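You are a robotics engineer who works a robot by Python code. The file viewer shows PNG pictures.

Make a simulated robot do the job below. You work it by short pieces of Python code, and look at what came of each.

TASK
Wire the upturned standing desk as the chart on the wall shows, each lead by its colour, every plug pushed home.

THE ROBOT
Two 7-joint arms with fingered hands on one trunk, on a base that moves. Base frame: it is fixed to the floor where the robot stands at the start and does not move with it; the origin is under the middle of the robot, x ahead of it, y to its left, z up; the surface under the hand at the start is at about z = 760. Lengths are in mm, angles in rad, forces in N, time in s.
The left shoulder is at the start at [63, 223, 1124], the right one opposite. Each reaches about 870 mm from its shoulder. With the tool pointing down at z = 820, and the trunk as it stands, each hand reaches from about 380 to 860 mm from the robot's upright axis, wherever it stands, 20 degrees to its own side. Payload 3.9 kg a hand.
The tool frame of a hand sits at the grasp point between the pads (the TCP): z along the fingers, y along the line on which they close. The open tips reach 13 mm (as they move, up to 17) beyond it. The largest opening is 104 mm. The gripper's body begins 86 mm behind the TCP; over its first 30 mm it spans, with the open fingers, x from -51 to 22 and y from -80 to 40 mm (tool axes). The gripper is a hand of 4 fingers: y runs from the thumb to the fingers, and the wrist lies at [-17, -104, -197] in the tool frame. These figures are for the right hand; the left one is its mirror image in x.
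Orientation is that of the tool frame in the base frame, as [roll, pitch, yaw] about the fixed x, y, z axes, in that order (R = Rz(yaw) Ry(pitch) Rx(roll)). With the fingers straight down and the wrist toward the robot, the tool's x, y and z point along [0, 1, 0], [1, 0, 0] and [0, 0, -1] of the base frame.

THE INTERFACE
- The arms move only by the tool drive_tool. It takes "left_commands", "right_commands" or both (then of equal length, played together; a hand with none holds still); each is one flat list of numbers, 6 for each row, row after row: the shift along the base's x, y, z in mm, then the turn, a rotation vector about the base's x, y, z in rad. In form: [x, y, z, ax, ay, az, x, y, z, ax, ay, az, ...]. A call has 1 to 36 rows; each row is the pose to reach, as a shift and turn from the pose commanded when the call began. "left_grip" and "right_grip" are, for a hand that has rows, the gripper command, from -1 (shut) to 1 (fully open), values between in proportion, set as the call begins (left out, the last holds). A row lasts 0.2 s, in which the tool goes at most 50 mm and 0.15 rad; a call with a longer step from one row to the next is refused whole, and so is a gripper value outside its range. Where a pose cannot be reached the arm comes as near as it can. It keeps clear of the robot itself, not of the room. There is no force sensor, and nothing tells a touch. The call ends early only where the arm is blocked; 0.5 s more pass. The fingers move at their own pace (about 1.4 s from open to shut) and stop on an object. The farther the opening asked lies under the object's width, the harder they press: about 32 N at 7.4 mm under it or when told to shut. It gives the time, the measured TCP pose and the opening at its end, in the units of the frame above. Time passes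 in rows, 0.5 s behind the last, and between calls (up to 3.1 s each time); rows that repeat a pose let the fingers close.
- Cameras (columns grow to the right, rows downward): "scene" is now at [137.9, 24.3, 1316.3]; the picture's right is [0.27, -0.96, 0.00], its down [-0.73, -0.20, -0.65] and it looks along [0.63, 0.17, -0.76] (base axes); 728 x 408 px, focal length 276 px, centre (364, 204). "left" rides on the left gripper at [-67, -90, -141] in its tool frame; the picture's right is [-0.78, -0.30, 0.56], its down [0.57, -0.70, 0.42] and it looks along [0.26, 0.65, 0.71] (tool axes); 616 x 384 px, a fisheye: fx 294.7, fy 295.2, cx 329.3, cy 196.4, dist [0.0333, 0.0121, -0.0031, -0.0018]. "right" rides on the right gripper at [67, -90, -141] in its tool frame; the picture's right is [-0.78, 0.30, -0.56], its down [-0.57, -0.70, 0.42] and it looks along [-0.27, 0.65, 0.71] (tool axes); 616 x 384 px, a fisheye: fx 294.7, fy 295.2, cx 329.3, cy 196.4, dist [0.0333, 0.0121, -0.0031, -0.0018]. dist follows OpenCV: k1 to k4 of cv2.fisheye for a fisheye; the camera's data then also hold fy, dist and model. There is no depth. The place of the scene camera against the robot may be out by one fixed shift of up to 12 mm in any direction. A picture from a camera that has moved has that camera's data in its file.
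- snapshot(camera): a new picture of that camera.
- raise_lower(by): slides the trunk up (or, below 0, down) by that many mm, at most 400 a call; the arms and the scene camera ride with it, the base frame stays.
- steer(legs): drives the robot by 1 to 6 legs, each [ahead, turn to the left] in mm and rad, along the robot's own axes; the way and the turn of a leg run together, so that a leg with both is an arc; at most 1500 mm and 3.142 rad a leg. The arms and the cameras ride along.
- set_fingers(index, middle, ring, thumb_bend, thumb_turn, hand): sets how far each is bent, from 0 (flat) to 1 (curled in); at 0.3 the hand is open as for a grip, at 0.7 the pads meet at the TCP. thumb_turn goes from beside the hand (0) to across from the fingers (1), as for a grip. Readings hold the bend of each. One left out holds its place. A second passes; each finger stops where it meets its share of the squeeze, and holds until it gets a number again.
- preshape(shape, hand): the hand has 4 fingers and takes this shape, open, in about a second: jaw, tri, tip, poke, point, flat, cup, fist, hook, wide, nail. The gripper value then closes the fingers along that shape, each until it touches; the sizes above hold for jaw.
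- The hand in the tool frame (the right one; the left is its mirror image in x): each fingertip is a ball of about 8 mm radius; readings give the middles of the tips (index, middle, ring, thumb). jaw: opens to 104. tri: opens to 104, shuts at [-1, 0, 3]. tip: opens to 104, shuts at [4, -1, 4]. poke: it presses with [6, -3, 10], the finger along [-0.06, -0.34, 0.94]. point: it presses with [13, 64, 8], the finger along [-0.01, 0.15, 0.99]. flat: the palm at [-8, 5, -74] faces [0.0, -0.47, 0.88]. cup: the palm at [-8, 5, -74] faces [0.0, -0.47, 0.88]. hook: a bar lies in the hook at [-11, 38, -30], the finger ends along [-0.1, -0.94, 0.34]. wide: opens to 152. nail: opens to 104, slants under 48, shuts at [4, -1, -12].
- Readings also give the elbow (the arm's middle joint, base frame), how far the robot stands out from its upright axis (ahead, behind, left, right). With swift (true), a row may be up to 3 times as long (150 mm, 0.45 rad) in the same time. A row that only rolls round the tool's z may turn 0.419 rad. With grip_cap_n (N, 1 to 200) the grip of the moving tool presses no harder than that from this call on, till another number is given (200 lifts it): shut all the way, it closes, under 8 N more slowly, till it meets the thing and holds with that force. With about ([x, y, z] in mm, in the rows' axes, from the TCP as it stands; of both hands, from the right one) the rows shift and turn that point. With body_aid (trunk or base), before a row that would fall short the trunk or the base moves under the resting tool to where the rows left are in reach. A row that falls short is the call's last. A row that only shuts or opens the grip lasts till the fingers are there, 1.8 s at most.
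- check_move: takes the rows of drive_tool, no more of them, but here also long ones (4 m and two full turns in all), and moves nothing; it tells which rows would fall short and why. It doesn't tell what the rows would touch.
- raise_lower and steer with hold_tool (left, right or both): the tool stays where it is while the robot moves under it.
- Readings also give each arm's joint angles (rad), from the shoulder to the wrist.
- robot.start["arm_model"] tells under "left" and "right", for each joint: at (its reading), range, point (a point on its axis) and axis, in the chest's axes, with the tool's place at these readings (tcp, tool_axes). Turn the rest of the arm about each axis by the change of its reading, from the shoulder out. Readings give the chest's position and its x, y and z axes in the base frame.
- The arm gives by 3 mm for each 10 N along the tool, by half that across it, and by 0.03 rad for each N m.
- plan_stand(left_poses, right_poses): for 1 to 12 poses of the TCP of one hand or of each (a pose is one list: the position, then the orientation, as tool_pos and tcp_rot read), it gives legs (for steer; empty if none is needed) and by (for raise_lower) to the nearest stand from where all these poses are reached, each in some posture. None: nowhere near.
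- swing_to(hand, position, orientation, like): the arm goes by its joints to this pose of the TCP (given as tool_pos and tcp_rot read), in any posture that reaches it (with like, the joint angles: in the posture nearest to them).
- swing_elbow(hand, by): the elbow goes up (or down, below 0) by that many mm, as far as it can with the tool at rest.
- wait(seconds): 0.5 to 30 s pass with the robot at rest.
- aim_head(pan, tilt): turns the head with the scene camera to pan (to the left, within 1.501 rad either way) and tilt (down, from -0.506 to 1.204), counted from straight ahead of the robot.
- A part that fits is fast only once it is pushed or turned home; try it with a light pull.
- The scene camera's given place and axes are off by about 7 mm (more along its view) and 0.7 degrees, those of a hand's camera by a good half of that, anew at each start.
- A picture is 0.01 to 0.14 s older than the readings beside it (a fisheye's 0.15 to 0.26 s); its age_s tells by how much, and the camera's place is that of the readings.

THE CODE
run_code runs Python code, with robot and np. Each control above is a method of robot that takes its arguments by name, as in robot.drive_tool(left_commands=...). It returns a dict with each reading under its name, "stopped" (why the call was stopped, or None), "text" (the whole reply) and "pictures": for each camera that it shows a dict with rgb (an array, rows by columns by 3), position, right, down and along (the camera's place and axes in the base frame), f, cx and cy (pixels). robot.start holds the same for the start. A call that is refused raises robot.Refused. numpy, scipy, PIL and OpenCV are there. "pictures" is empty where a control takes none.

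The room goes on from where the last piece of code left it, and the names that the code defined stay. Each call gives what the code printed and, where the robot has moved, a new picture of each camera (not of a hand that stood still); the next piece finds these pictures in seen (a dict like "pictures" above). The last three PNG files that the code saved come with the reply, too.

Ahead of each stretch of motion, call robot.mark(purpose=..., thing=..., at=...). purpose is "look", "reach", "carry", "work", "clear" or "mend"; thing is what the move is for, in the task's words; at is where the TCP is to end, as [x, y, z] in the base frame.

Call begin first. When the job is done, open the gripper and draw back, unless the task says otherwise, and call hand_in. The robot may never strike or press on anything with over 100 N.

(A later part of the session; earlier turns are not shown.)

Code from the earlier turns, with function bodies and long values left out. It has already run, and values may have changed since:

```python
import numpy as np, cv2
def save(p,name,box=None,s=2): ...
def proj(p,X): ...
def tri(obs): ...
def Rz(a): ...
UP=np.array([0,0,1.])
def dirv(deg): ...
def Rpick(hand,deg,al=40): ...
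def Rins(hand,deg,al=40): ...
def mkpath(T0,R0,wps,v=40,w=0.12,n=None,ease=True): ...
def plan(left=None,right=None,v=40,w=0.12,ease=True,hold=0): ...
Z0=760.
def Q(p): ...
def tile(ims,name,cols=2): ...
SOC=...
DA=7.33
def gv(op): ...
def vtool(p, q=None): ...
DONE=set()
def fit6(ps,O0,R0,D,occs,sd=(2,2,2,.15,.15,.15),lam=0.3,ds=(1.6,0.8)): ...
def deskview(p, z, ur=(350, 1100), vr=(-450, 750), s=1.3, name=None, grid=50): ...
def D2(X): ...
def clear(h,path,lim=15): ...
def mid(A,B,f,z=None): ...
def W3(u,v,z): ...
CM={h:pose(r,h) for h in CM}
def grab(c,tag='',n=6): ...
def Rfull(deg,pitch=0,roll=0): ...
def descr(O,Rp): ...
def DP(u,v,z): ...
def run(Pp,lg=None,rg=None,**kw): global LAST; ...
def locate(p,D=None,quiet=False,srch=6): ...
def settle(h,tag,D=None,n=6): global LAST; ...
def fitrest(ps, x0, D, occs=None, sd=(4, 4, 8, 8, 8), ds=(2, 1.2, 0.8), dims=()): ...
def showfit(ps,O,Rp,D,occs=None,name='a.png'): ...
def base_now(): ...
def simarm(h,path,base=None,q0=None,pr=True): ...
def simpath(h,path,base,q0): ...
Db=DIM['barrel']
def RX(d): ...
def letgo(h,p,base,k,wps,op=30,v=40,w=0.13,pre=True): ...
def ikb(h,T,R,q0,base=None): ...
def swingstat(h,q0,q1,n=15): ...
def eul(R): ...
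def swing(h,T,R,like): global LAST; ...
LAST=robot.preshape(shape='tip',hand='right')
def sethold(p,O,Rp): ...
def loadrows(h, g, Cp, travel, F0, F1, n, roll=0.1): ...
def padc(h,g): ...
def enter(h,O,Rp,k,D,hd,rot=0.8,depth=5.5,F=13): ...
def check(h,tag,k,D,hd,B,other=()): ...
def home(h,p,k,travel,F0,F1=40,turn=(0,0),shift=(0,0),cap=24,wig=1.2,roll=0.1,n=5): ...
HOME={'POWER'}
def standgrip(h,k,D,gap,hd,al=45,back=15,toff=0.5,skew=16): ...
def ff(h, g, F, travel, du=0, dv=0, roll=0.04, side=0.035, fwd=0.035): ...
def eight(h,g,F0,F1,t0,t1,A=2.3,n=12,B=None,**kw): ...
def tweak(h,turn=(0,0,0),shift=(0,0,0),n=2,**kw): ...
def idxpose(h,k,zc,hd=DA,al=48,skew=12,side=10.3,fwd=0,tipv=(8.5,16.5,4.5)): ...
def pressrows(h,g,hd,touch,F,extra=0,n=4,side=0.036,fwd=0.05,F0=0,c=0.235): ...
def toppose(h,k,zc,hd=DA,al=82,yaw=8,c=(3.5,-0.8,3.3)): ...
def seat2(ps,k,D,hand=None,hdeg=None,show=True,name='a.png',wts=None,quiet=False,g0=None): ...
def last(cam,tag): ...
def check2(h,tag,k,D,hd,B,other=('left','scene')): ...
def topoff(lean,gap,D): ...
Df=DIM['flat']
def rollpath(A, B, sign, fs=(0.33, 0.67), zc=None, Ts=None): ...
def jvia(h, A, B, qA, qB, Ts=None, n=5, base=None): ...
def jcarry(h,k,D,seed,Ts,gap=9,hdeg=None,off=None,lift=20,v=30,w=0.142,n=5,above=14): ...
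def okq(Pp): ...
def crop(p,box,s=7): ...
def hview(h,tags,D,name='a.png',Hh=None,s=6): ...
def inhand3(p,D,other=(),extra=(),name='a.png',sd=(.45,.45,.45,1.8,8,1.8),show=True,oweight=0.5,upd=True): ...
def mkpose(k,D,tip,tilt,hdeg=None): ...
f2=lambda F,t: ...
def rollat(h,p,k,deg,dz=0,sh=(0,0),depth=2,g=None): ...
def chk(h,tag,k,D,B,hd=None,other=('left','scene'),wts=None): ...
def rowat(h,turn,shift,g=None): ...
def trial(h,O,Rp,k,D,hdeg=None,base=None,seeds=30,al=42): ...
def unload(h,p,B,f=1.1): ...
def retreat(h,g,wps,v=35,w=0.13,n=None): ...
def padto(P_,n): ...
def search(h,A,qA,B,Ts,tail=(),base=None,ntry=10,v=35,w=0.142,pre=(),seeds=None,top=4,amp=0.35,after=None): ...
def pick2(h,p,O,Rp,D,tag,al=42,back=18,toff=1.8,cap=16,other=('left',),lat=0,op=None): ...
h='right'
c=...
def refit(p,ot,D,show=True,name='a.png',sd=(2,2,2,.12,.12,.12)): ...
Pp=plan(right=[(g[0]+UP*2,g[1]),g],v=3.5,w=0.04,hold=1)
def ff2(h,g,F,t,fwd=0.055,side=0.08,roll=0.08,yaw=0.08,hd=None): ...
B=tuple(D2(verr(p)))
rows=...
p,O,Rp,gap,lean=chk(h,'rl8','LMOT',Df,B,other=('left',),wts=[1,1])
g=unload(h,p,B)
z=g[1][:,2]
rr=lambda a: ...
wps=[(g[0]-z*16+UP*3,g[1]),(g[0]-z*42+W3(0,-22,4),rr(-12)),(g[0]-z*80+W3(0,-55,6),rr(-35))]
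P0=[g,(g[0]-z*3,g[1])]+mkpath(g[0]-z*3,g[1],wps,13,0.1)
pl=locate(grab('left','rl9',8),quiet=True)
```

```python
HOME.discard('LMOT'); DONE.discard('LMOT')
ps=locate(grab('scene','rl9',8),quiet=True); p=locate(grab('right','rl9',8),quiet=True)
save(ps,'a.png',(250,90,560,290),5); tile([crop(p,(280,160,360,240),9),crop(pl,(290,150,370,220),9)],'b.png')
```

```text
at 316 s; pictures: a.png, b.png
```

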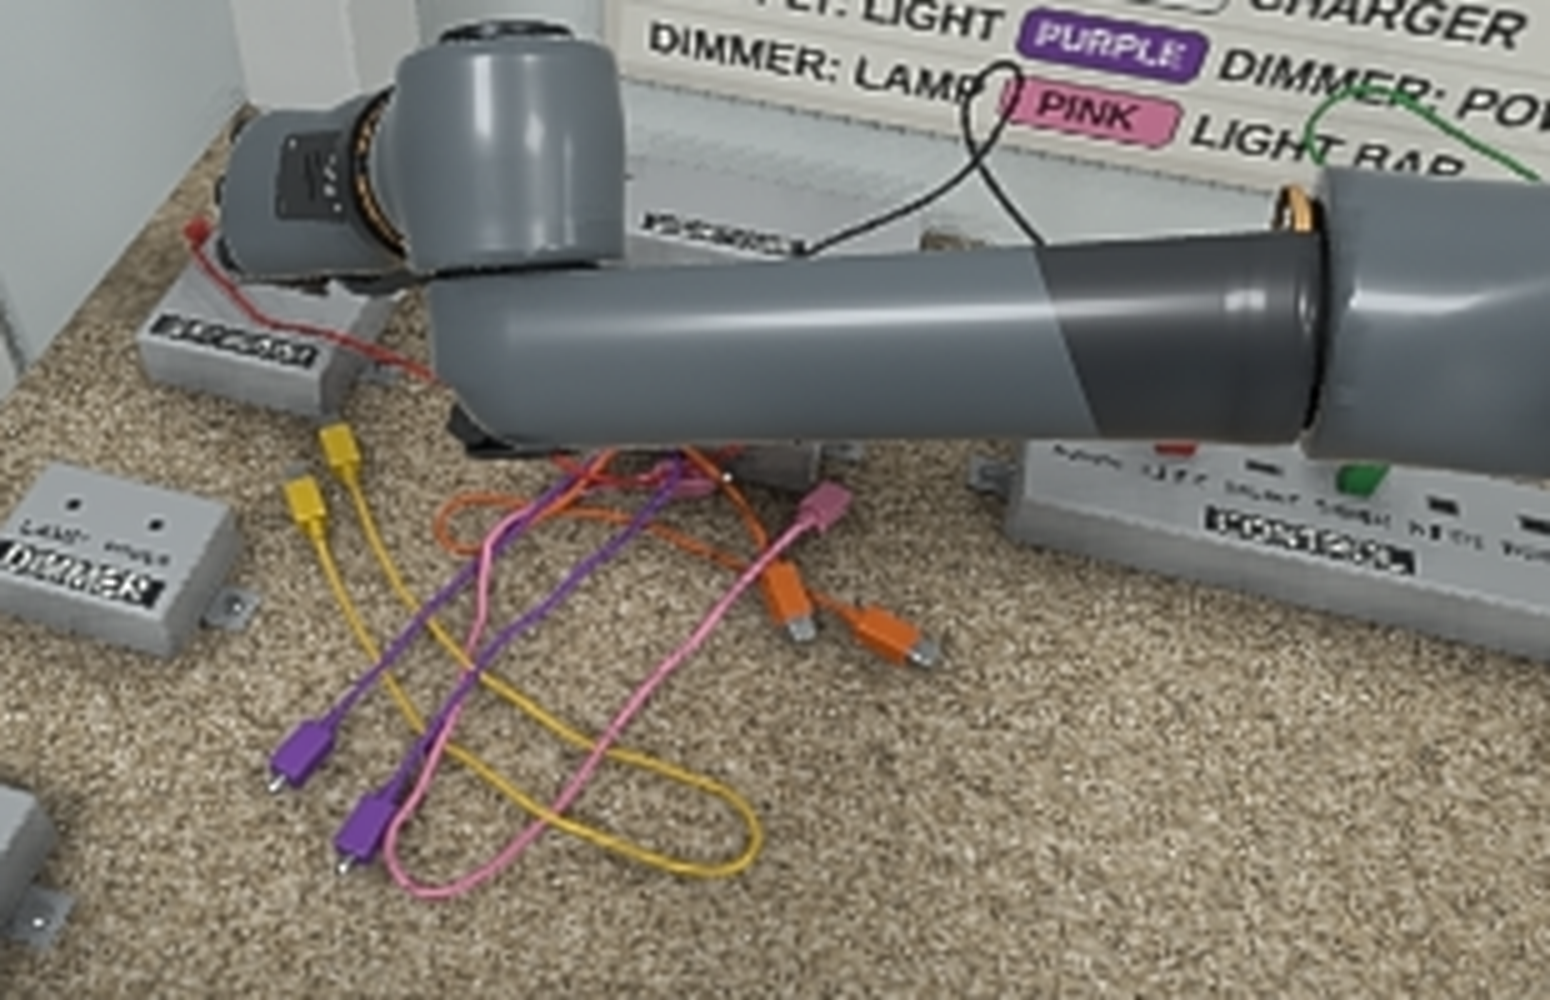

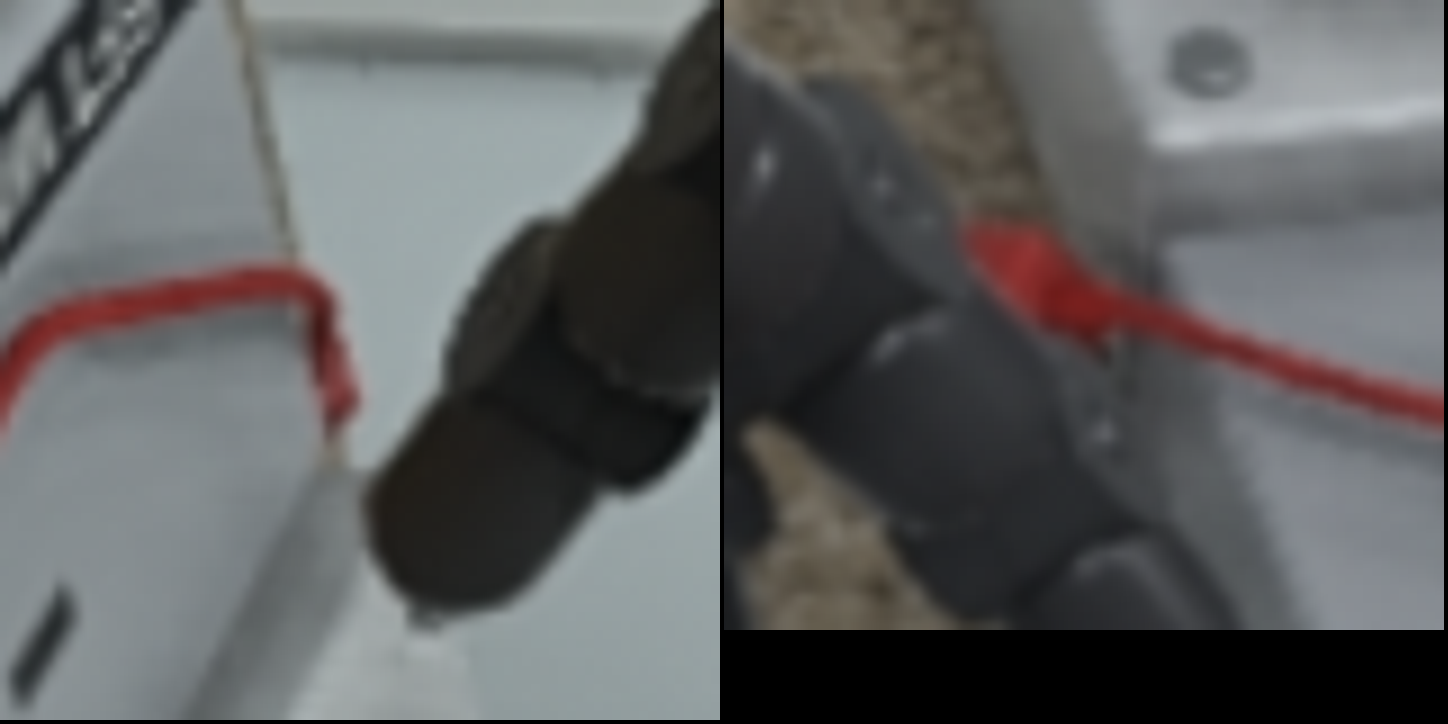

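```python
print(D2(tri([(Q(pl),np.array([327.3,181.1])),(Q(ps),np.array([289.6,136.4]))])[0]))
print(D2(tri([(Q(pl),np.array([327.3,181.1])),(Q(p),np.array([317.8,204.4]))])[0]))
deskview(ps,Z0+3,(400,860),(120,680),2.4,'a.png',50); deskview(pl,Z0+3,(400,860),(120,680),2.4,'b.png',50); save(p,'c.png',(0,0,340,384),3)
```

```text
[854.62 617.14 789.84]
[855.66 616.91 792.79]
at 316 s; pictures: a.png, b.png, c.png
```

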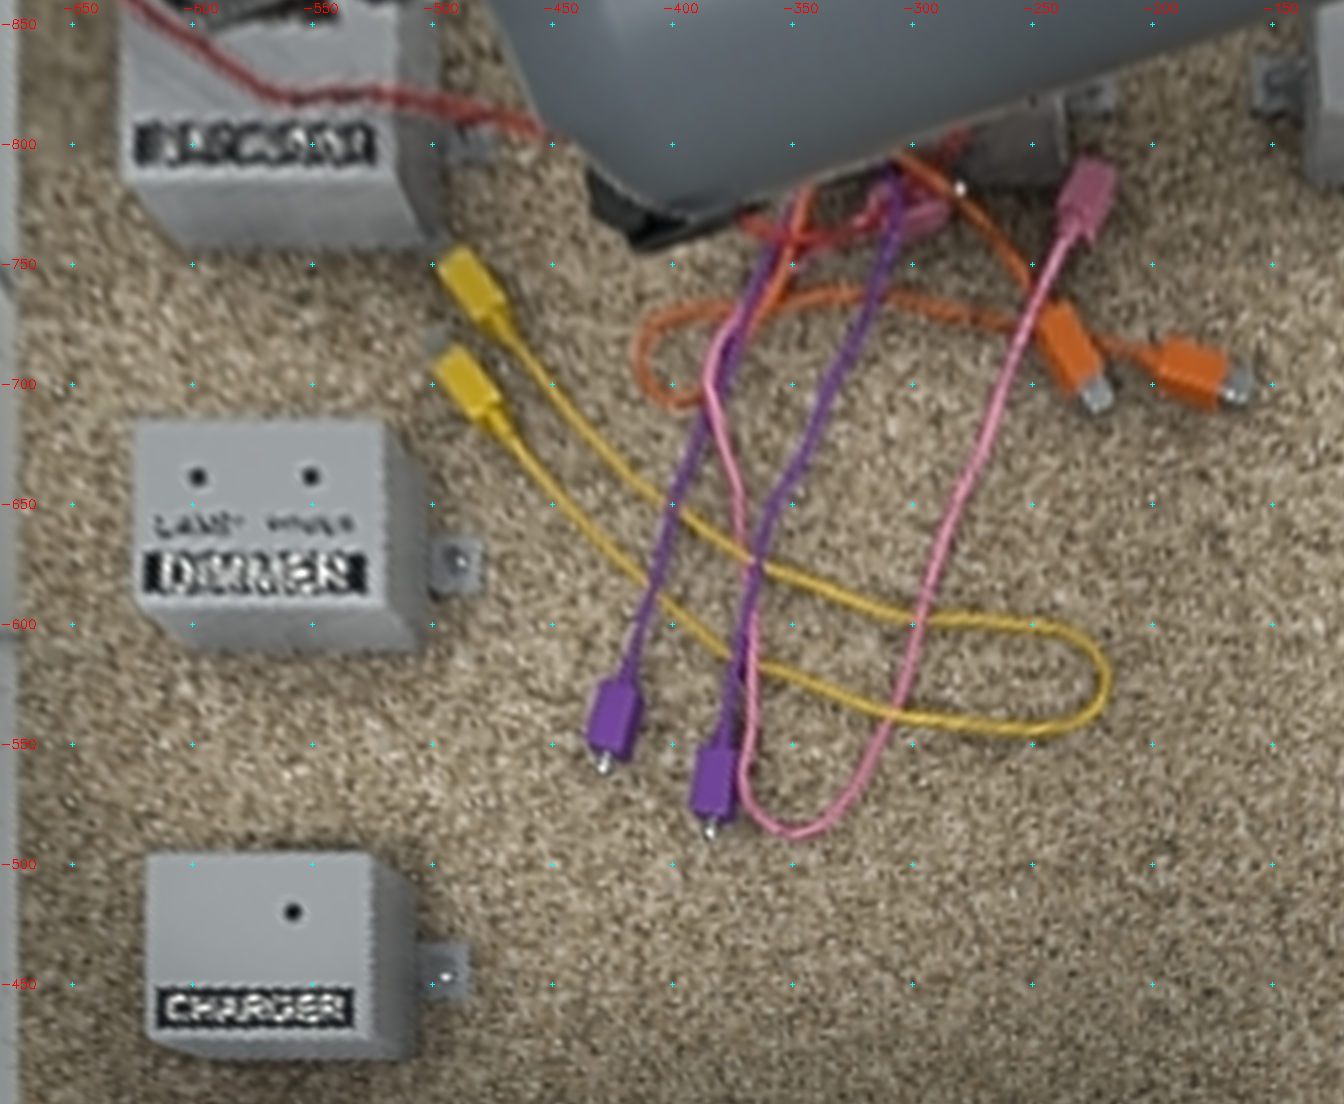

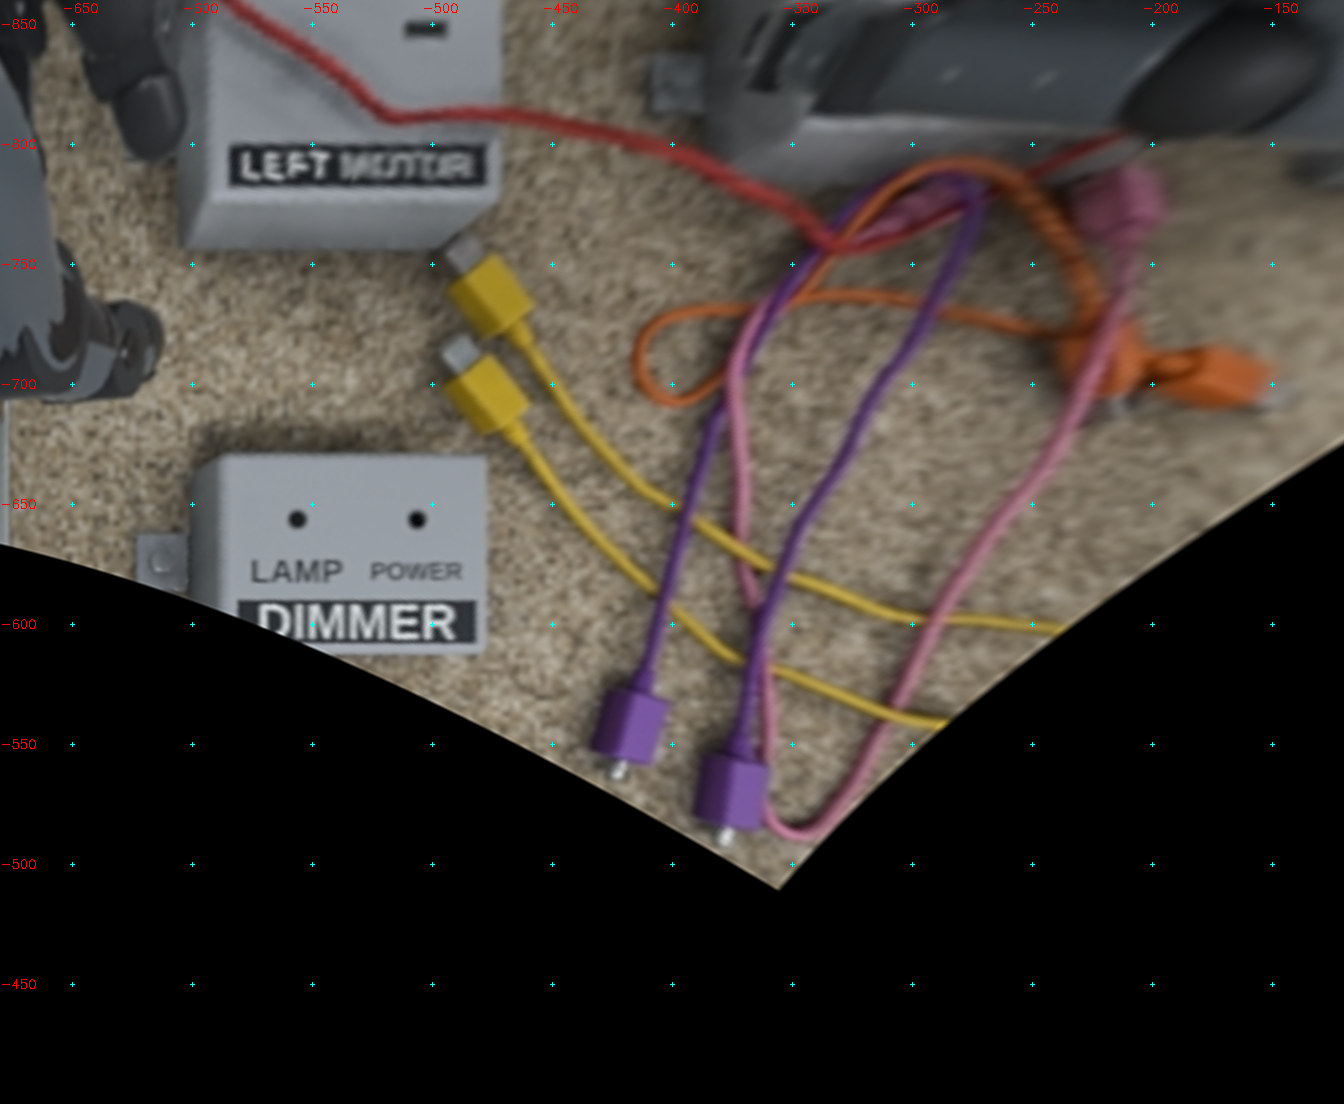

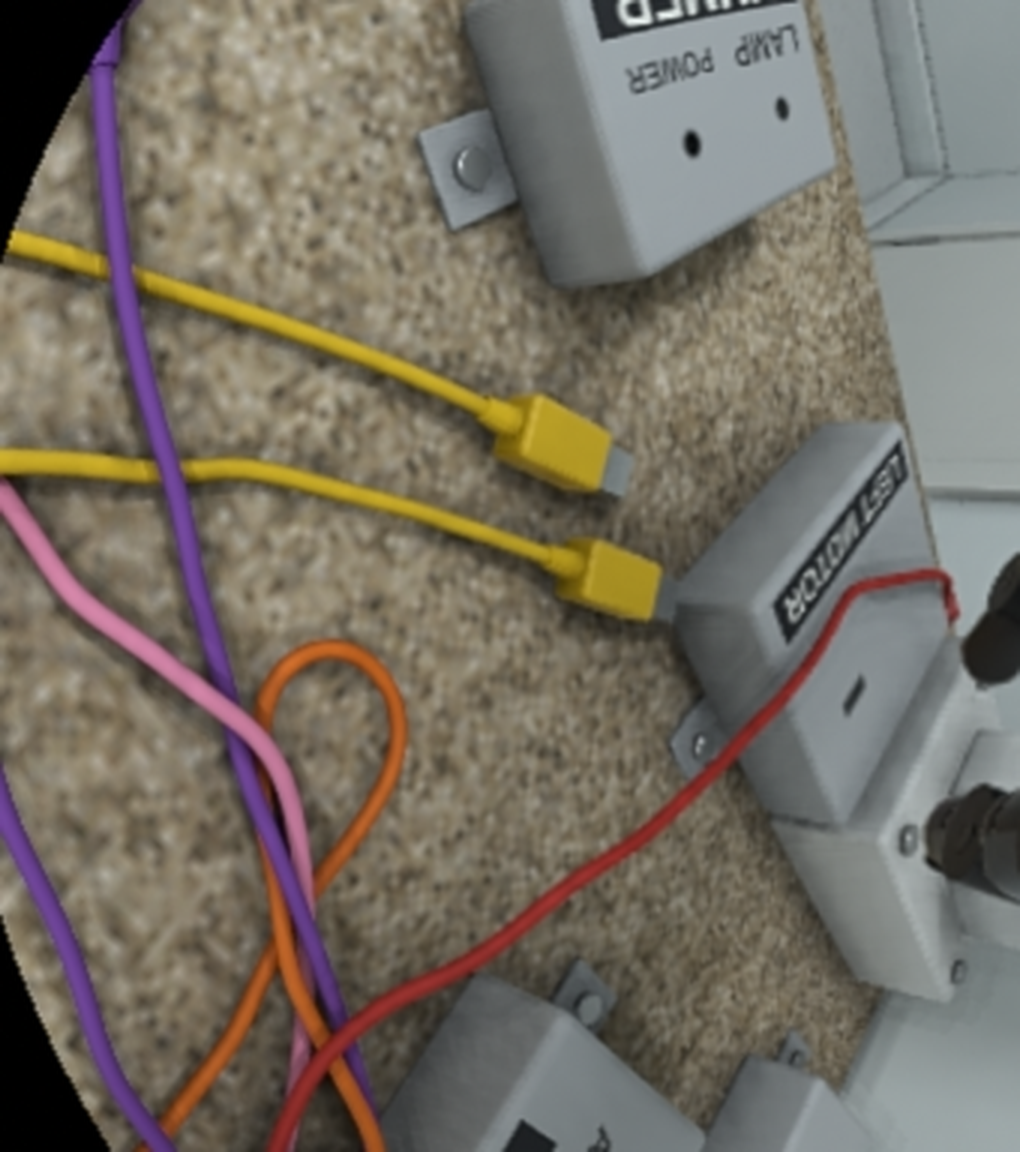

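```python
h='right'
x0=DP(542,426,0); PuFo,PuFr=fitrest([pl,ps],(x0[0],x0[1],177,0,0),Db,sd=(6,6,12,8,8),ds=(3,2,1.2,.8))
x0=DP(516,384,0); PuNo,PuNr=fitrest([pl,ps],(x0[0],x0[1],182,0,0),Db,sd=(6,6,12,8,8),ds=(3,2,1.2,.8)); showfit([pl,ps],PuNo,PuNr,Db)
hovR=(DP(545,330,870),Rpick('right',172,36))
C=search(h,CM[h],np.array(LAST['right_joint angles']),hovR,[DP(660,380,900)],ntry=5,v=35); print(okq({h:C[0][-1]}))
hovL=(DP(770,690,870),Rpick('left',-60,40))
CL=search('left',CM['left'],np.array(LAST['left_joint angles']),hovL,[],ntry=1,v=25); print(okq({'left':CL[0][-1]})); clear('left',CL[0][-1],25)
```

```text
O [485.87 491.39 768.41] desk [544.6  425.39 768.41] dir 172.2 pitch(nose down) 1.5 roll -1.0
score 59.1 {}
O [464.39 444.74 768.47] desk [517.33 381.85 768.47] dir -179.5 pitch(nose down) 2.5 roll 1.9
score 58.0 {}
  score 0.45 (12, np.float64(0.34), 192, 99, 3, array([ 1.11,  1.14, -1.27,  2.17,  1.85, -0.63,  0.26]))
  score 0.45 (12, np.float64(0.34), 192, 99, 3, array([ 1.1 ,  1.14, -1.25,  2.17,  1.84, -0.64,  0.26]))
  score 0.45 (12, np.float64(0.34), 192, 99, 0, array([ 1.1 ,  1.14, -1.26,  2.17,  1.85, -0.63,  0.26]))
  score 0.45 (12, np.float64(0.34), 192, 99, 2, array([ 1.07,  1.14, -1.22,  2.17,  1.83, -0.65,  0.27]))
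True
  score 0.80 (5, np.float64(0.82), 169, 99, 1, array([ 0.8 ,  0.76, -0.38,  1.08,  1.41, -0.95,  0.3 ]))
  score 0.80 (5, np.float64(0.82), 169, 99, 2, array([ 0.8 ,  0.76, -0.38,  1.08,  1.41, -0.95,  0.3 ]))
  score 0.80 (5, np.float64(0.84), 169, 99, 3, array([ 0.8 ,  0.76, -0.38,  1.08,  1.41, -0.95,  0.3 ]))
  score 0.80 (5, np.float64(0.8), 169, 99, 4, array([ 0.8 ,  0.76, -0.38,  1.08,  1.41, -0.95,  0.3 ]))
True
clear left []
at 316 s; pictures: scene, a.png
```

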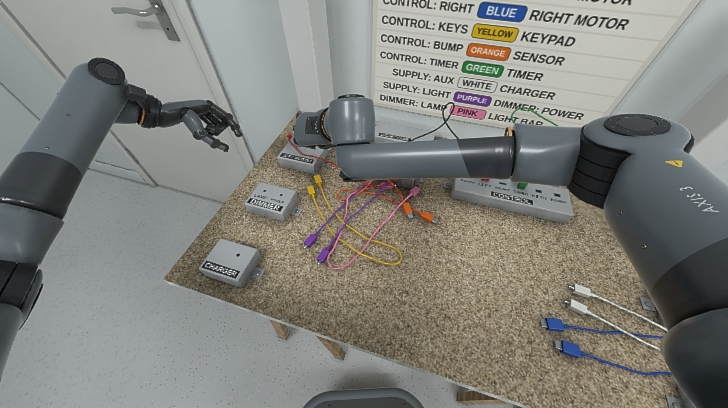

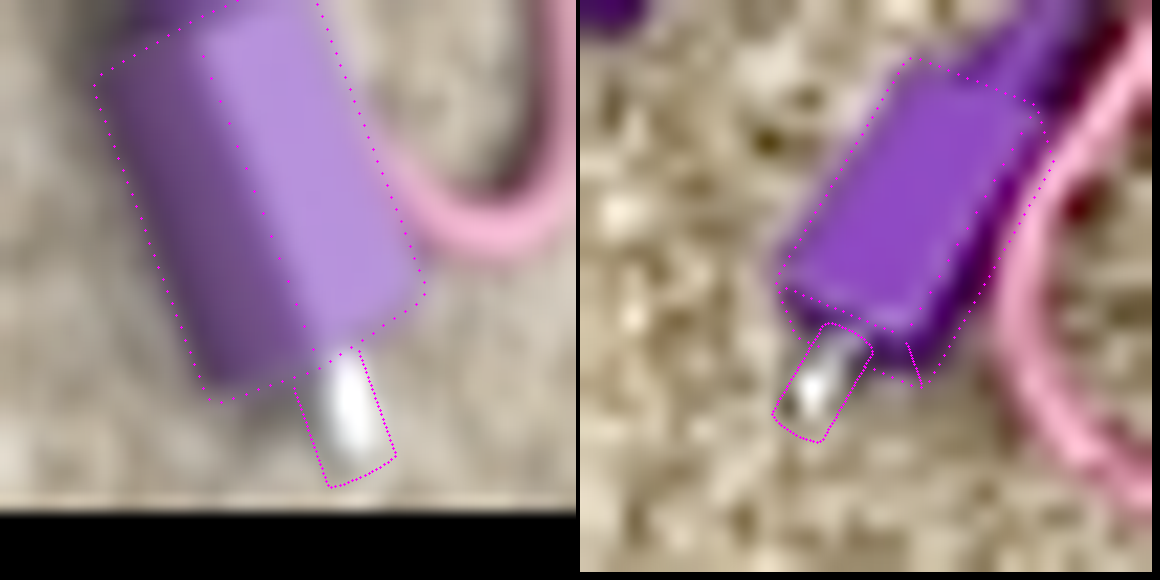

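```python
def camat(h,g,p):
    # where a hand camera would be at tool pose g (p: any located picture of it)
    T,R=vtool(p); q=dict(Q(p)); M=g[1]@R.T; q['position']=g[0]+M@(q['position']-T)
    for k in ('right','down','along'): q[k]=M@np.array(q[k])
    return q
for i,g in enumerate(C[0][-1]): q=camat(h,g,p); print(i,D2(g[0]).round(0),D2(g[1][:,2]).round(2),proj(q,DP(775,310,785)).round(0),np.linalg.norm(q['position']-DP(775,310,785)).round(0))
for g in (hovL,(DP(770,670,880),Rpick('left',-85,40)),(DP(790,700,870),Rpick('left',-70,50)),(DP(760,690,870),Rpick('left',-100,40))):
    q=camat('left',g,pl); print(proj(q,DP(860,625,780)).round(0),np.linalg.norm(q['position']-DP(860,625,780)).round(0),proj(q,DP(775,310,785)).round(0))
```

```text
0 [746. 454. 883.] [ 0.62  0.07 -0.78] [135. 412.] 235.0
1 [728. 438. 887.] [ 0.51  0.06 -0.86] [179. 409.] 256.0
2 [709. 422. 891.] [ 0.39  0.05 -0.92] [221. 407.] 275.0
3 [690. 406. 894.] [ 0.27  0.05 -0.96] [262. 405.] 293.0
4 [671. 392. 896.] [ 0.14  0.05 -0.99] [304. 402.] 308.0
5 [651. 379. 895.] [ 0.01  0.05 -1.  ] [347. 399.] 319.0
6 [631. 367. 892.] [-0.12  0.06 -0.99] [390. 392.] 328.0
7 [609. 358. 887.] [-0.24  0.07 -0.97] [435. 381.] 334.0
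8 [588. 348. 881.] [-0.36  0.09 -0.93] [479. 364.] 337.0
9 [566. 339. 876.] [-0.47  0.12 -0.88] [521. 339.] 341.0
10 [551. 333. 872.] [-0.54  0.15 -0.83] [548. 317.] 342.0
11 [545. 330. 870.] [-0.57  0.16 -0.81] [559. 307.] 343.0
[395. 235.] 313.0 [630. 303.]
[336. 227.] 320.0 [559. 214.]
[375. 252.] 312.0 [584. 300.]
[323. 207.] 324.0 [517. 161.]
at 316 s; pictures: none, as the robot has not moved
```

```python
hovR=(DP(665,150,875),Rins('right',DA+20,55))
q=camat(h,hovR,p); print(proj(q,DP(775,310,785)).round(0),proj(q,DP(620,370,765)).round(0),proj(q,SOC['LEFT']).round(0),D2(q['position']))
hovL=(DP(790,695,865),Rpick('left',-70,48))
Pp=plan(right=[(DP(690,380,890),mid(CM[h],hovR,0.3)[1]),hovR],left=[hovL],v=36,w=0.13,hold=1); clear(h,Pp[h],20); simarm(h,Pp[h]); clear('left',Pp['left'],20); assert okq(Pp) is True
robot.mark(purpose='mend',thing='red plug that came out of LEFT MOTOR: see how it and the heap lie',at=[float(x) for x in hovL[0]])
run(Pp)
p=settle('right','k1'); pl=settle('left','k1'); ps=locate(grab('scene','k1',10),quiet=True)
c=proj(Q(ps),DP(745,300,775)).astype(int); save(ps,'a.png',(c[0]-70,c[1]-45,c[0]+70,c[1]+50),10)
c=proj(Q(p),DP(760,300,780)).astype(int); save(p,'b.png',(c[0]-110,c[1]-100,c[0]+70,c[1]+110),5)
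c=proj(Q(pl),DP(860,622,780)).astype(int); save(pl,'c.png',(c[0]-60,c[1]-50,c[0]+70,c[1]+50),7)
```

```text
[332. 246.] [314. 125.] [256. 441.] [567.03  10.17 953.57]
clear right []
right fail [7, 8, 9, 10, 11] margin 0.10 worst (212, 'fore', 'desk', 0) end q [ 1.96  1.8  -2.47  2.41  1.03 -0.14 -0.52] elbow [ 479. -185. 1224.]
clear left []
Traceback (most recent call last):
  File "code221", line 4, in <module>
    Pp=plan(right=[(DP(690,380,890),mid(CM[h],hovR,0.3)[1]),hovR],left=[hovL],v=36,w=0.13,hold=1); clear(h,Pp[h],20); simarm(h,Pp[h]); clear('left',Pp['left'],20); assert okq(Pp) is True
                                                                                                                                                                           ^^^^^^^^^^^^^^^
AssertionError
at 316 s; pictures: scene
```

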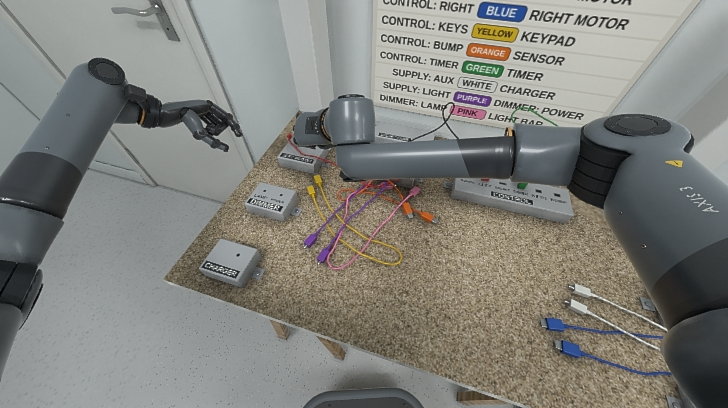

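```python
for T_,hd_,al_ in (((700,150,880),DA,80),((690,170,885),DA+25,75),((720,130,880),DA+40,75),((700,160,900),DA+50,70),((700,140,900),DA-20,80),((720,120,890),DA+10,70)):
    g=(DP(*T_),Rins('right',hd_,al_)); q=camat(h,g,p); Pp=plan(right=[(DP(705,380,892),mid(CM[h],g,0.3)[1]),g],v=36,w=0.13); 
    print(T_,round(hd_),al_,proj(q,DP(775,310,785)).round(0),proj(q,DP(620,370,765)).round(0),proj(q,SOC['LEFT']).round(0),D2(q['position']).round(0),simpath(h,Pp[h],base_now(),LAST['right_joint angles'])[1:],okq(Pp))
```

```text
(700, 150, 880) 7 80 [355. 195.] [280.  93.] [341. 412.] [ 606.   52. 1010.] ([], np.float64(0.22425728770656583), np.float64(215.86470959695725)) True
(690, 170, 885) 32 75 [358. 264.] [321. 146.] [261. 469.] [ 637.   37. 1007.] ([], np.float64(0.29562289346099435), np.float64(215.44057690862536)) True
(720, 130, 880) 47 75 [372. 265.] [353. 157.] [240. 426.] [ 703.  -12. 1002.] ([], np.float64(0.38176373260827834), np.float64(189.61873455876344)) True
(700, 160, 900) 57 70 [337. 307.] [337. 194.] [162. 448.] [ 701.    9. 1012.] ([], np.float64(0.3801817842335038), np.float64(203.25587251187994)) True
(700, 140, 900) -13 80 [319. 156.] [221.  73.] [354. 359.] [ 579.   80. 1030.] ([], np.float64(0.11178988524742728), np.float64(215.35379154322345)) True
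(720, 120, 890) 17 70 [342. 188.] [296.  81.] [290. 384.] [ 624.    4. 1002.] ([], np.float64(0.20690761058710905), np.float64(214.81450694108867)) True
at 316 s; pictures: scene
```

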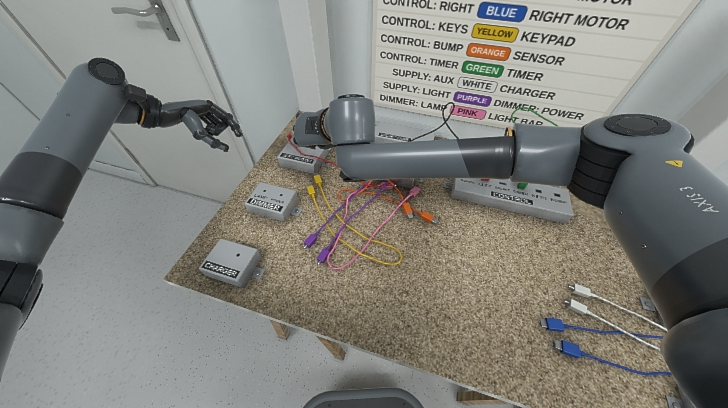

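```python
hovR=(DP(765,250,925),Rins('right',DA+10,52)); q=camat(h,hovR,p); print(proj(q,DP(775,310,785)).round(0),proj(q,DP(620,370,765)).round(0),proj(q,SOC['LEFT']).round(0))
Pp=plan(right=[hovR],left=[hovL],v=32,w=0.13,hold=1); clear(h,Pp[h],20); simarm(h,Pp[h]); assert okq(Pp) is True
robot.mark(purpose='mend',thing='red plug that came out of LEFT MOTOR: see how it and the heap lie',at=[float(x) for x in hovL[0]])
run(Pp)
p=settle('right','k1'); pl=settle('left','k1'); ps=locate(grab('scene','k1',10),quiet=True)
c=proj(Q(ps),DP(745,300,775)).astype(int); save(ps,'a.png',(c[0]-70,c[1]-45,c[0]+70,c[1]+50),10)
c=proj(Q(p),DP(760,300,780)).astype(int); save(p,'b.png',(c[0]-110,c[1]-100,c[0]+70,c[1]+110),5)
c=proj(Q(pl),DP(860,622,780)).astype(int); save(pl,'c.png',(c[0]-60,c[1]-50,c[0]+70,c[1]+50),7)
```

```text
[227. 200.] [199.  43.] [115. 453.]
clear right []
right fail [] margin 0.33 worst (211, 'fore', 'SUPPLY', 0) end q [ 1.33  1.42 -1.54  2.19  0.89 -0.44 -0.11] elbow [ 559. -114. 1173.]
Traceback (most recent call last):
  File "code223", line 2, in <module>
    Pp=plan(right=[hovR],left=[hovL],v=32,w=0.13,hold=1); clear(h,Pp[h],20); simarm(h,Pp[h]); assert okq(Pp) is True
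                                                                                                     ^^^^^^^^^^^^^^^
AssertionError
at 316 s; pictures: scene
```

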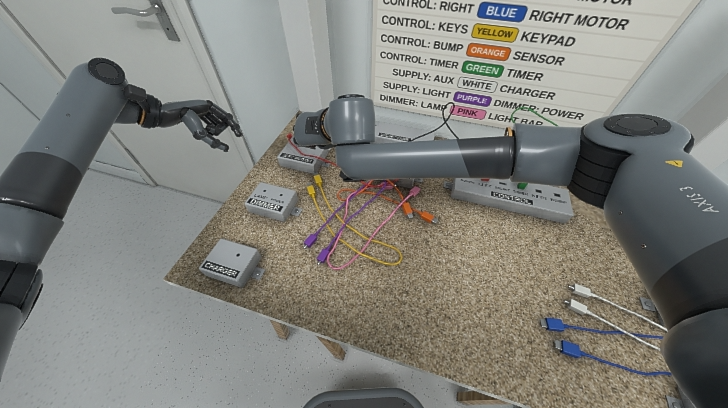

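```python
print(okq({'right':Pp['right']})); print(okq({'left':Pp['left']})); simarm('left',Pp['left'])
for hl in ((DP(780,690,868),Rpick('left',-70,44)),(DP(770,690,870),Rpick('left',-65,42))):
    print(okq(plan(left=[hl],v=20)),proj(camat('left',hl,pl),DP(860,625,780)).round(0))
```

```text
True
 row 7, 8, 9, 10 (row 7: the arm is stretched; short by 9.0 mm and 0.017 rad; the last pose is in reach
left fail [6, 7, 8, 9] margin 0.32 worst (162, 'fore', 'CHG', 3) end q [ 1.03  0.62 -0.26  0.57  1.59 -1.15 -0.14] elbow [ 280.  642. 1040.]
True [375. 237.]
True [384. 233.]
at 316 s; pictures: scene
```

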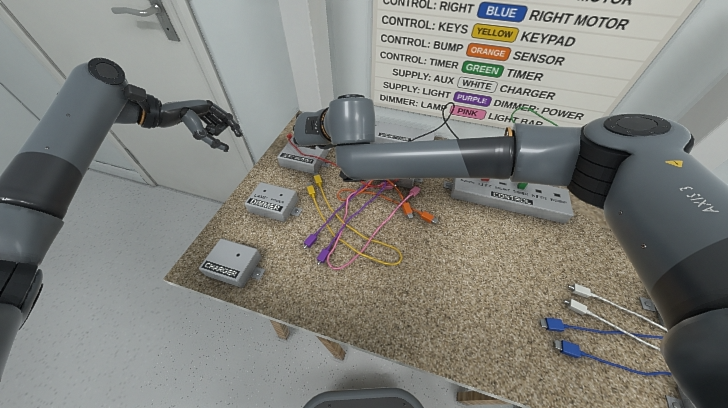

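```python
hovL=(DP(765,680,868),Rpick('left',-62,42))
Pp=plan(right=[hovR],left=[hovL],v=32,w=0.13,hold=1); assert okq(Pp) is True
robot.mark(purpose='mend',thing='red plug that came out of LEFT MOTOR: see how it and the heap lie',at=[float(x) for x in hovL[0]])
run(Pp)
p=settle('right','k1'); pl=settle('left','k1'); ps=locate(grab('scene','k1',10),quiet=True)
c=proj(Q(ps),DP(745,300,775)).astype(int); save(ps,'a.png',(c[0]-70,c[1]-45,c[0]+70,c[1]+50),10)
c=proj(Q(p),DP(760,300,780)).astype(int); save(p,'b.png',(c[0]-110,c[1]-100,c[0]+70,c[1]+110),5)
c=proj(Q(pl),DP(860,622,780)).astype(int); save(pl,'c.png',(c[0]-60,c[1]-50,c[0]+70,c[1]+50),7)
```

```text
left pos [672.8 771.2 869.1] err [ 0.81 -0.84  1.1 ] rot err mrad [-0. -1. -0.] open 30.6 idx [-8.5 21.6  5. ] thumb [ -0.1 -24.8   3.1] elbow [214.0, 663.5, 999.7] q [0.777, 0.75, -0.347, 1.091, 1.447, -0.974, 0.257] chest z 1120.2
right pos [726.3 346.9 925. ] err [-0.55  1.34  0.  ] rot err mrad [ 3.  4. -2.] open 25.8 idx [ 9.3 20.4  3.5] thumb [  0.4 -23.4   2.5] elbow [559.0, -113.0, 1175.2] q [1.342, 1.414, -1.555, 2.18, 0.874, -0.429, -0.086] chest z 1120.2
locate right 125 med px 0.13 5 dev [-0.7 -2.9 -0.9  2.9 -0.9  0.8] sd [0.14 0.09 0.12]
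vis-cmd (u,v,z) [-1.73 -1.62  0.11] rot mrad [ 5.2  1.2 -3.8]
locate left 40 med px 0.06 4 dev [ 0.6 -0.9 -0.1 -0.   0.1  1.4] sd [0.3  0.3  0.46]
vis-cmd (u,v,z) [-1.37 -2.54  1.74] rot mrad [-1.6 -1.5  0.1]
at 318 s; pictures: scene, right, left, a.png, b.png, c.png
```

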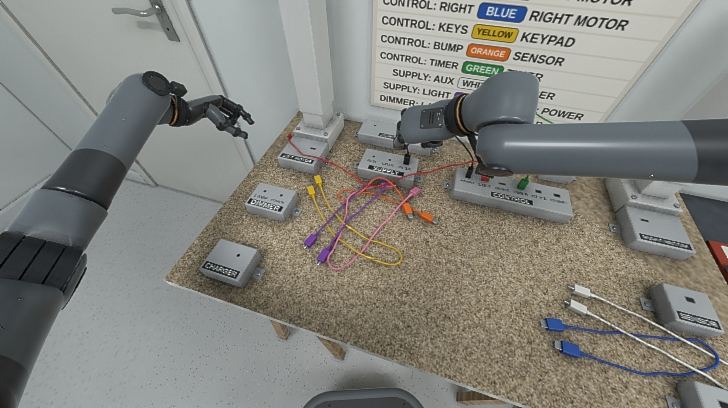

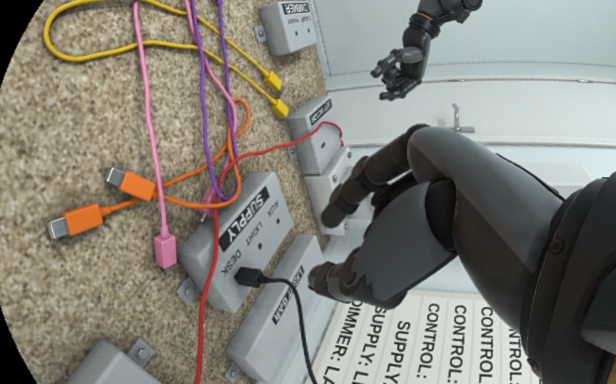

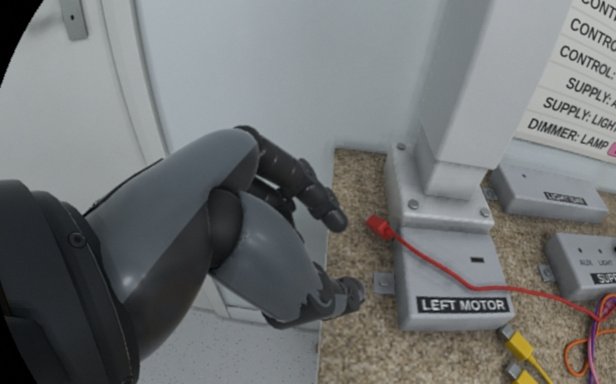

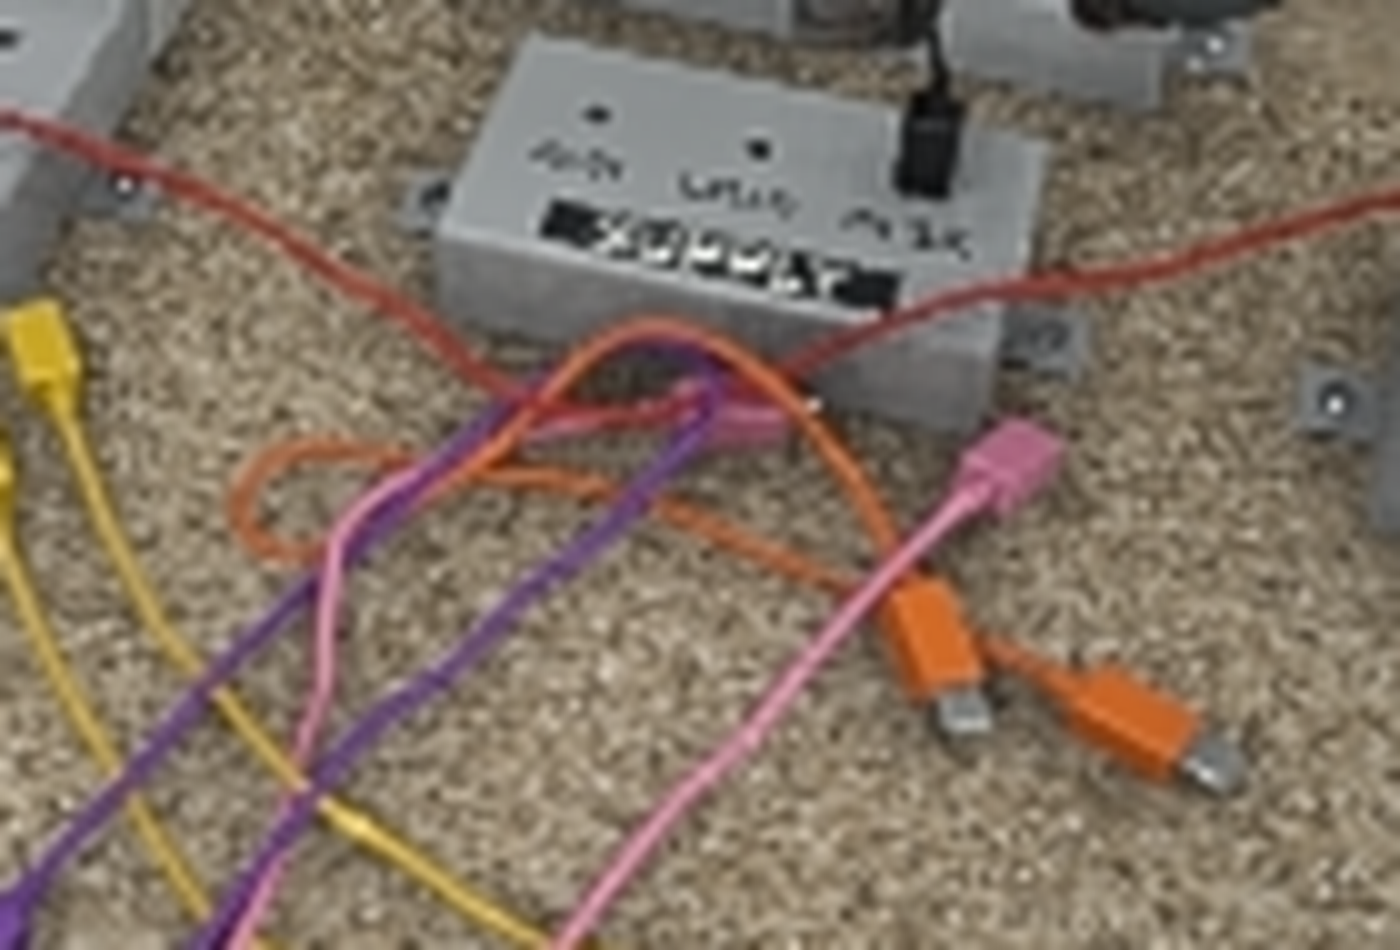

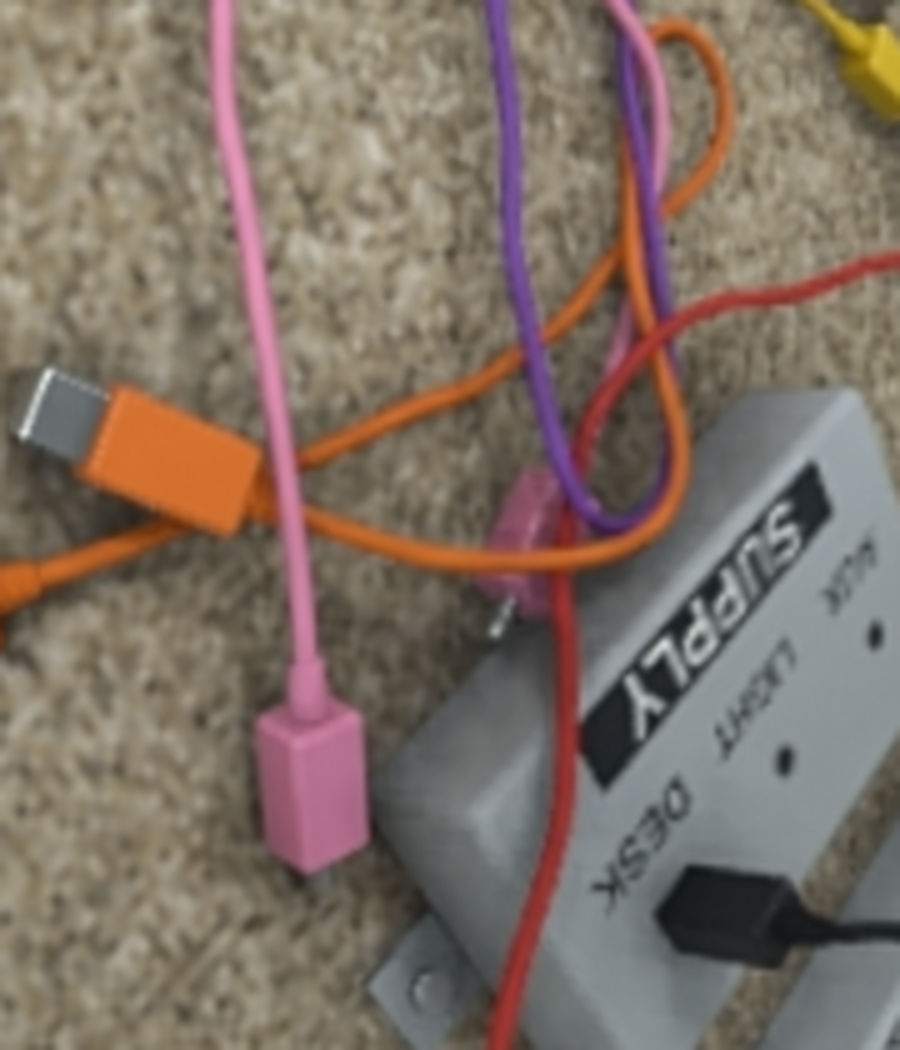

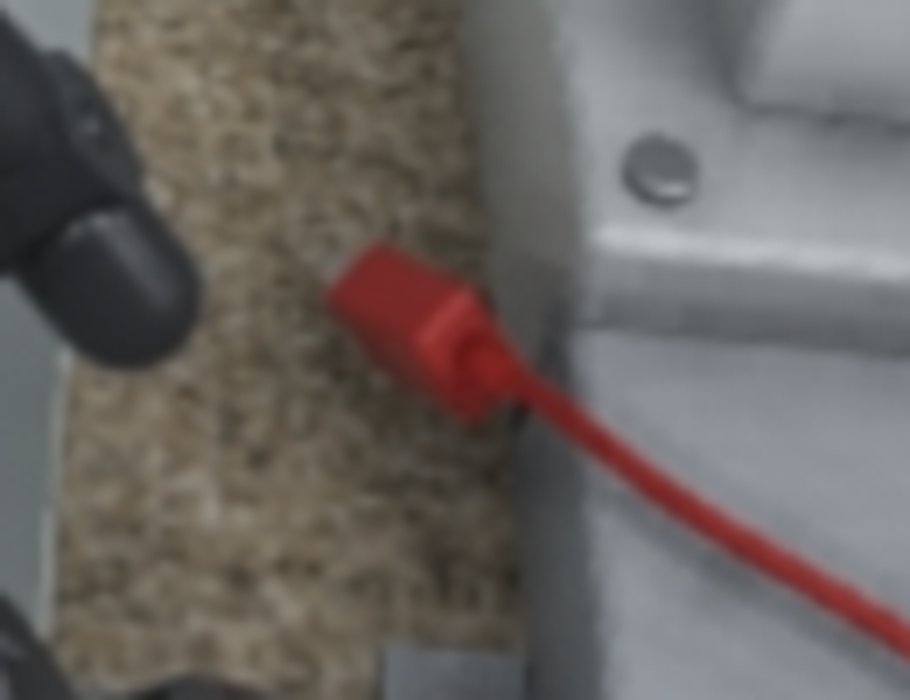

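```python
rear=DP(855,617,791); best=[]
for pit in (15,35):
  for d in (45,65):
    R0=Rfull(d,pit); O0=rear+R0[:,0]*26
    for ro in (0,45,90,135):
        O,Rp,sc=fit6([pl,ps],O0,R0@RX(ro),Df,[None,None],(4,4,4,.4,.3,.3),ds=(2.5,1.4,.8)); best.append((sc,O,Rp))
best.sort(key=lambda b:-b[0])
for b in best[:4]: print(round(b[0],1),end=' '); descr(b[1],b[2])
showfit([pl,ps],best[0][1],best[0][2],Df)
def colmask(p,name):
    hsv=cv2.cvtColor(p['rgb'],cv2.COLOR_RGB2HSV).astype(float); H_,S_,V_=hsv[...,0]*2,hsv[...,1]/255,hsv[...,2]/255
    c,w,s={'red':(0,13,.5),'orange':(22,9,.62),'yellow':(47,9,.62),'pink':(330,16,.22),'purple':(275,20,.3),'blue':(220,18,.45),'green':(130,25,.4)}[name]
    return (np.abs((H_-c+180)%360-180)<w)&(S_>s)&(V_>.12)
def trace(name,ps_,axis,vals,rng1,rng2):
    # for planes of constant u (0) or v (1): the point nearest to this colour in all pictures
    from scipy.ndimage import distance_transform_edt as edt, map_coordinates as mc
    Ds=[]
    for x in ps_: m=colmask(x,name); Ds.append(edt(~m)-edt(m))
    out=[]
    for a in vals:
        b,z=np.meshgrid(np.arange(*rng1,.7),np.arange(*rng2,.7)); uv=np.stack([np.full_like(b,a),b,z] if axis==0 else [b,np.full_like(b,a),z],-1); X=uv[...,:1]*dirv(DA)+uv[...,1:2]*dirv(DA+90)+uv[...,2:]*UP
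        c=sum(mc(D_,proj(Q(x),X)[...,::-1].transpose(2,0,1),order=1,cval=30) for x,D_ in zip(ps_,Ds)); i=np.unravel_index(np.argmin(c),c.shape); out.append(uv[i]); print(uv[i].round(0),round(c[i],1),end=' | ')
    print(); return out
trace('red',[pl,ps,p],1,np.arange(380,620,20.),(740,870),(765,850));
```

```text
53.9 O [782.71 735.98 775.44] desk [870.21 630.11 775.44] dir 42.0 pitch(nose down) 35.6 roll 128.6
53.6 O [785.31 734.53 774.39] desk [872.6  628.33 774.39] dir 35.2 pitch(nose down) 33.9 roll 59.5
53.0 O [782.29 736.05 775.78] desk [869.81 630.23 775.78] dir 42.4 pitch(nose down) 35.3 roll 129.0
52.8 O [784.72 733.32 776.61] desk [871.87 627.21 776.61] dir 28.5 pitch(nose down) 33.5 roll 54.3
[757. 380. 789.] -4.7 | [760. 400. 794.] -4.5 | [768. 420. 796.] -1.5 | [772. 440. 801.] -4.9 | [781. 460. 794.] -1.6 | [781. 480. 799.] -3.8 | [788. 500. 792.] 1.7 | [801. 520. 770.] 4.9 | [797. 540. 786.] 14.0 | [805. 560. 794.] 21.4 | [814. 580. 798.] 21.4 | [827. 600. 800.] 21.3 |
at 318 s; pictures: a.png
```

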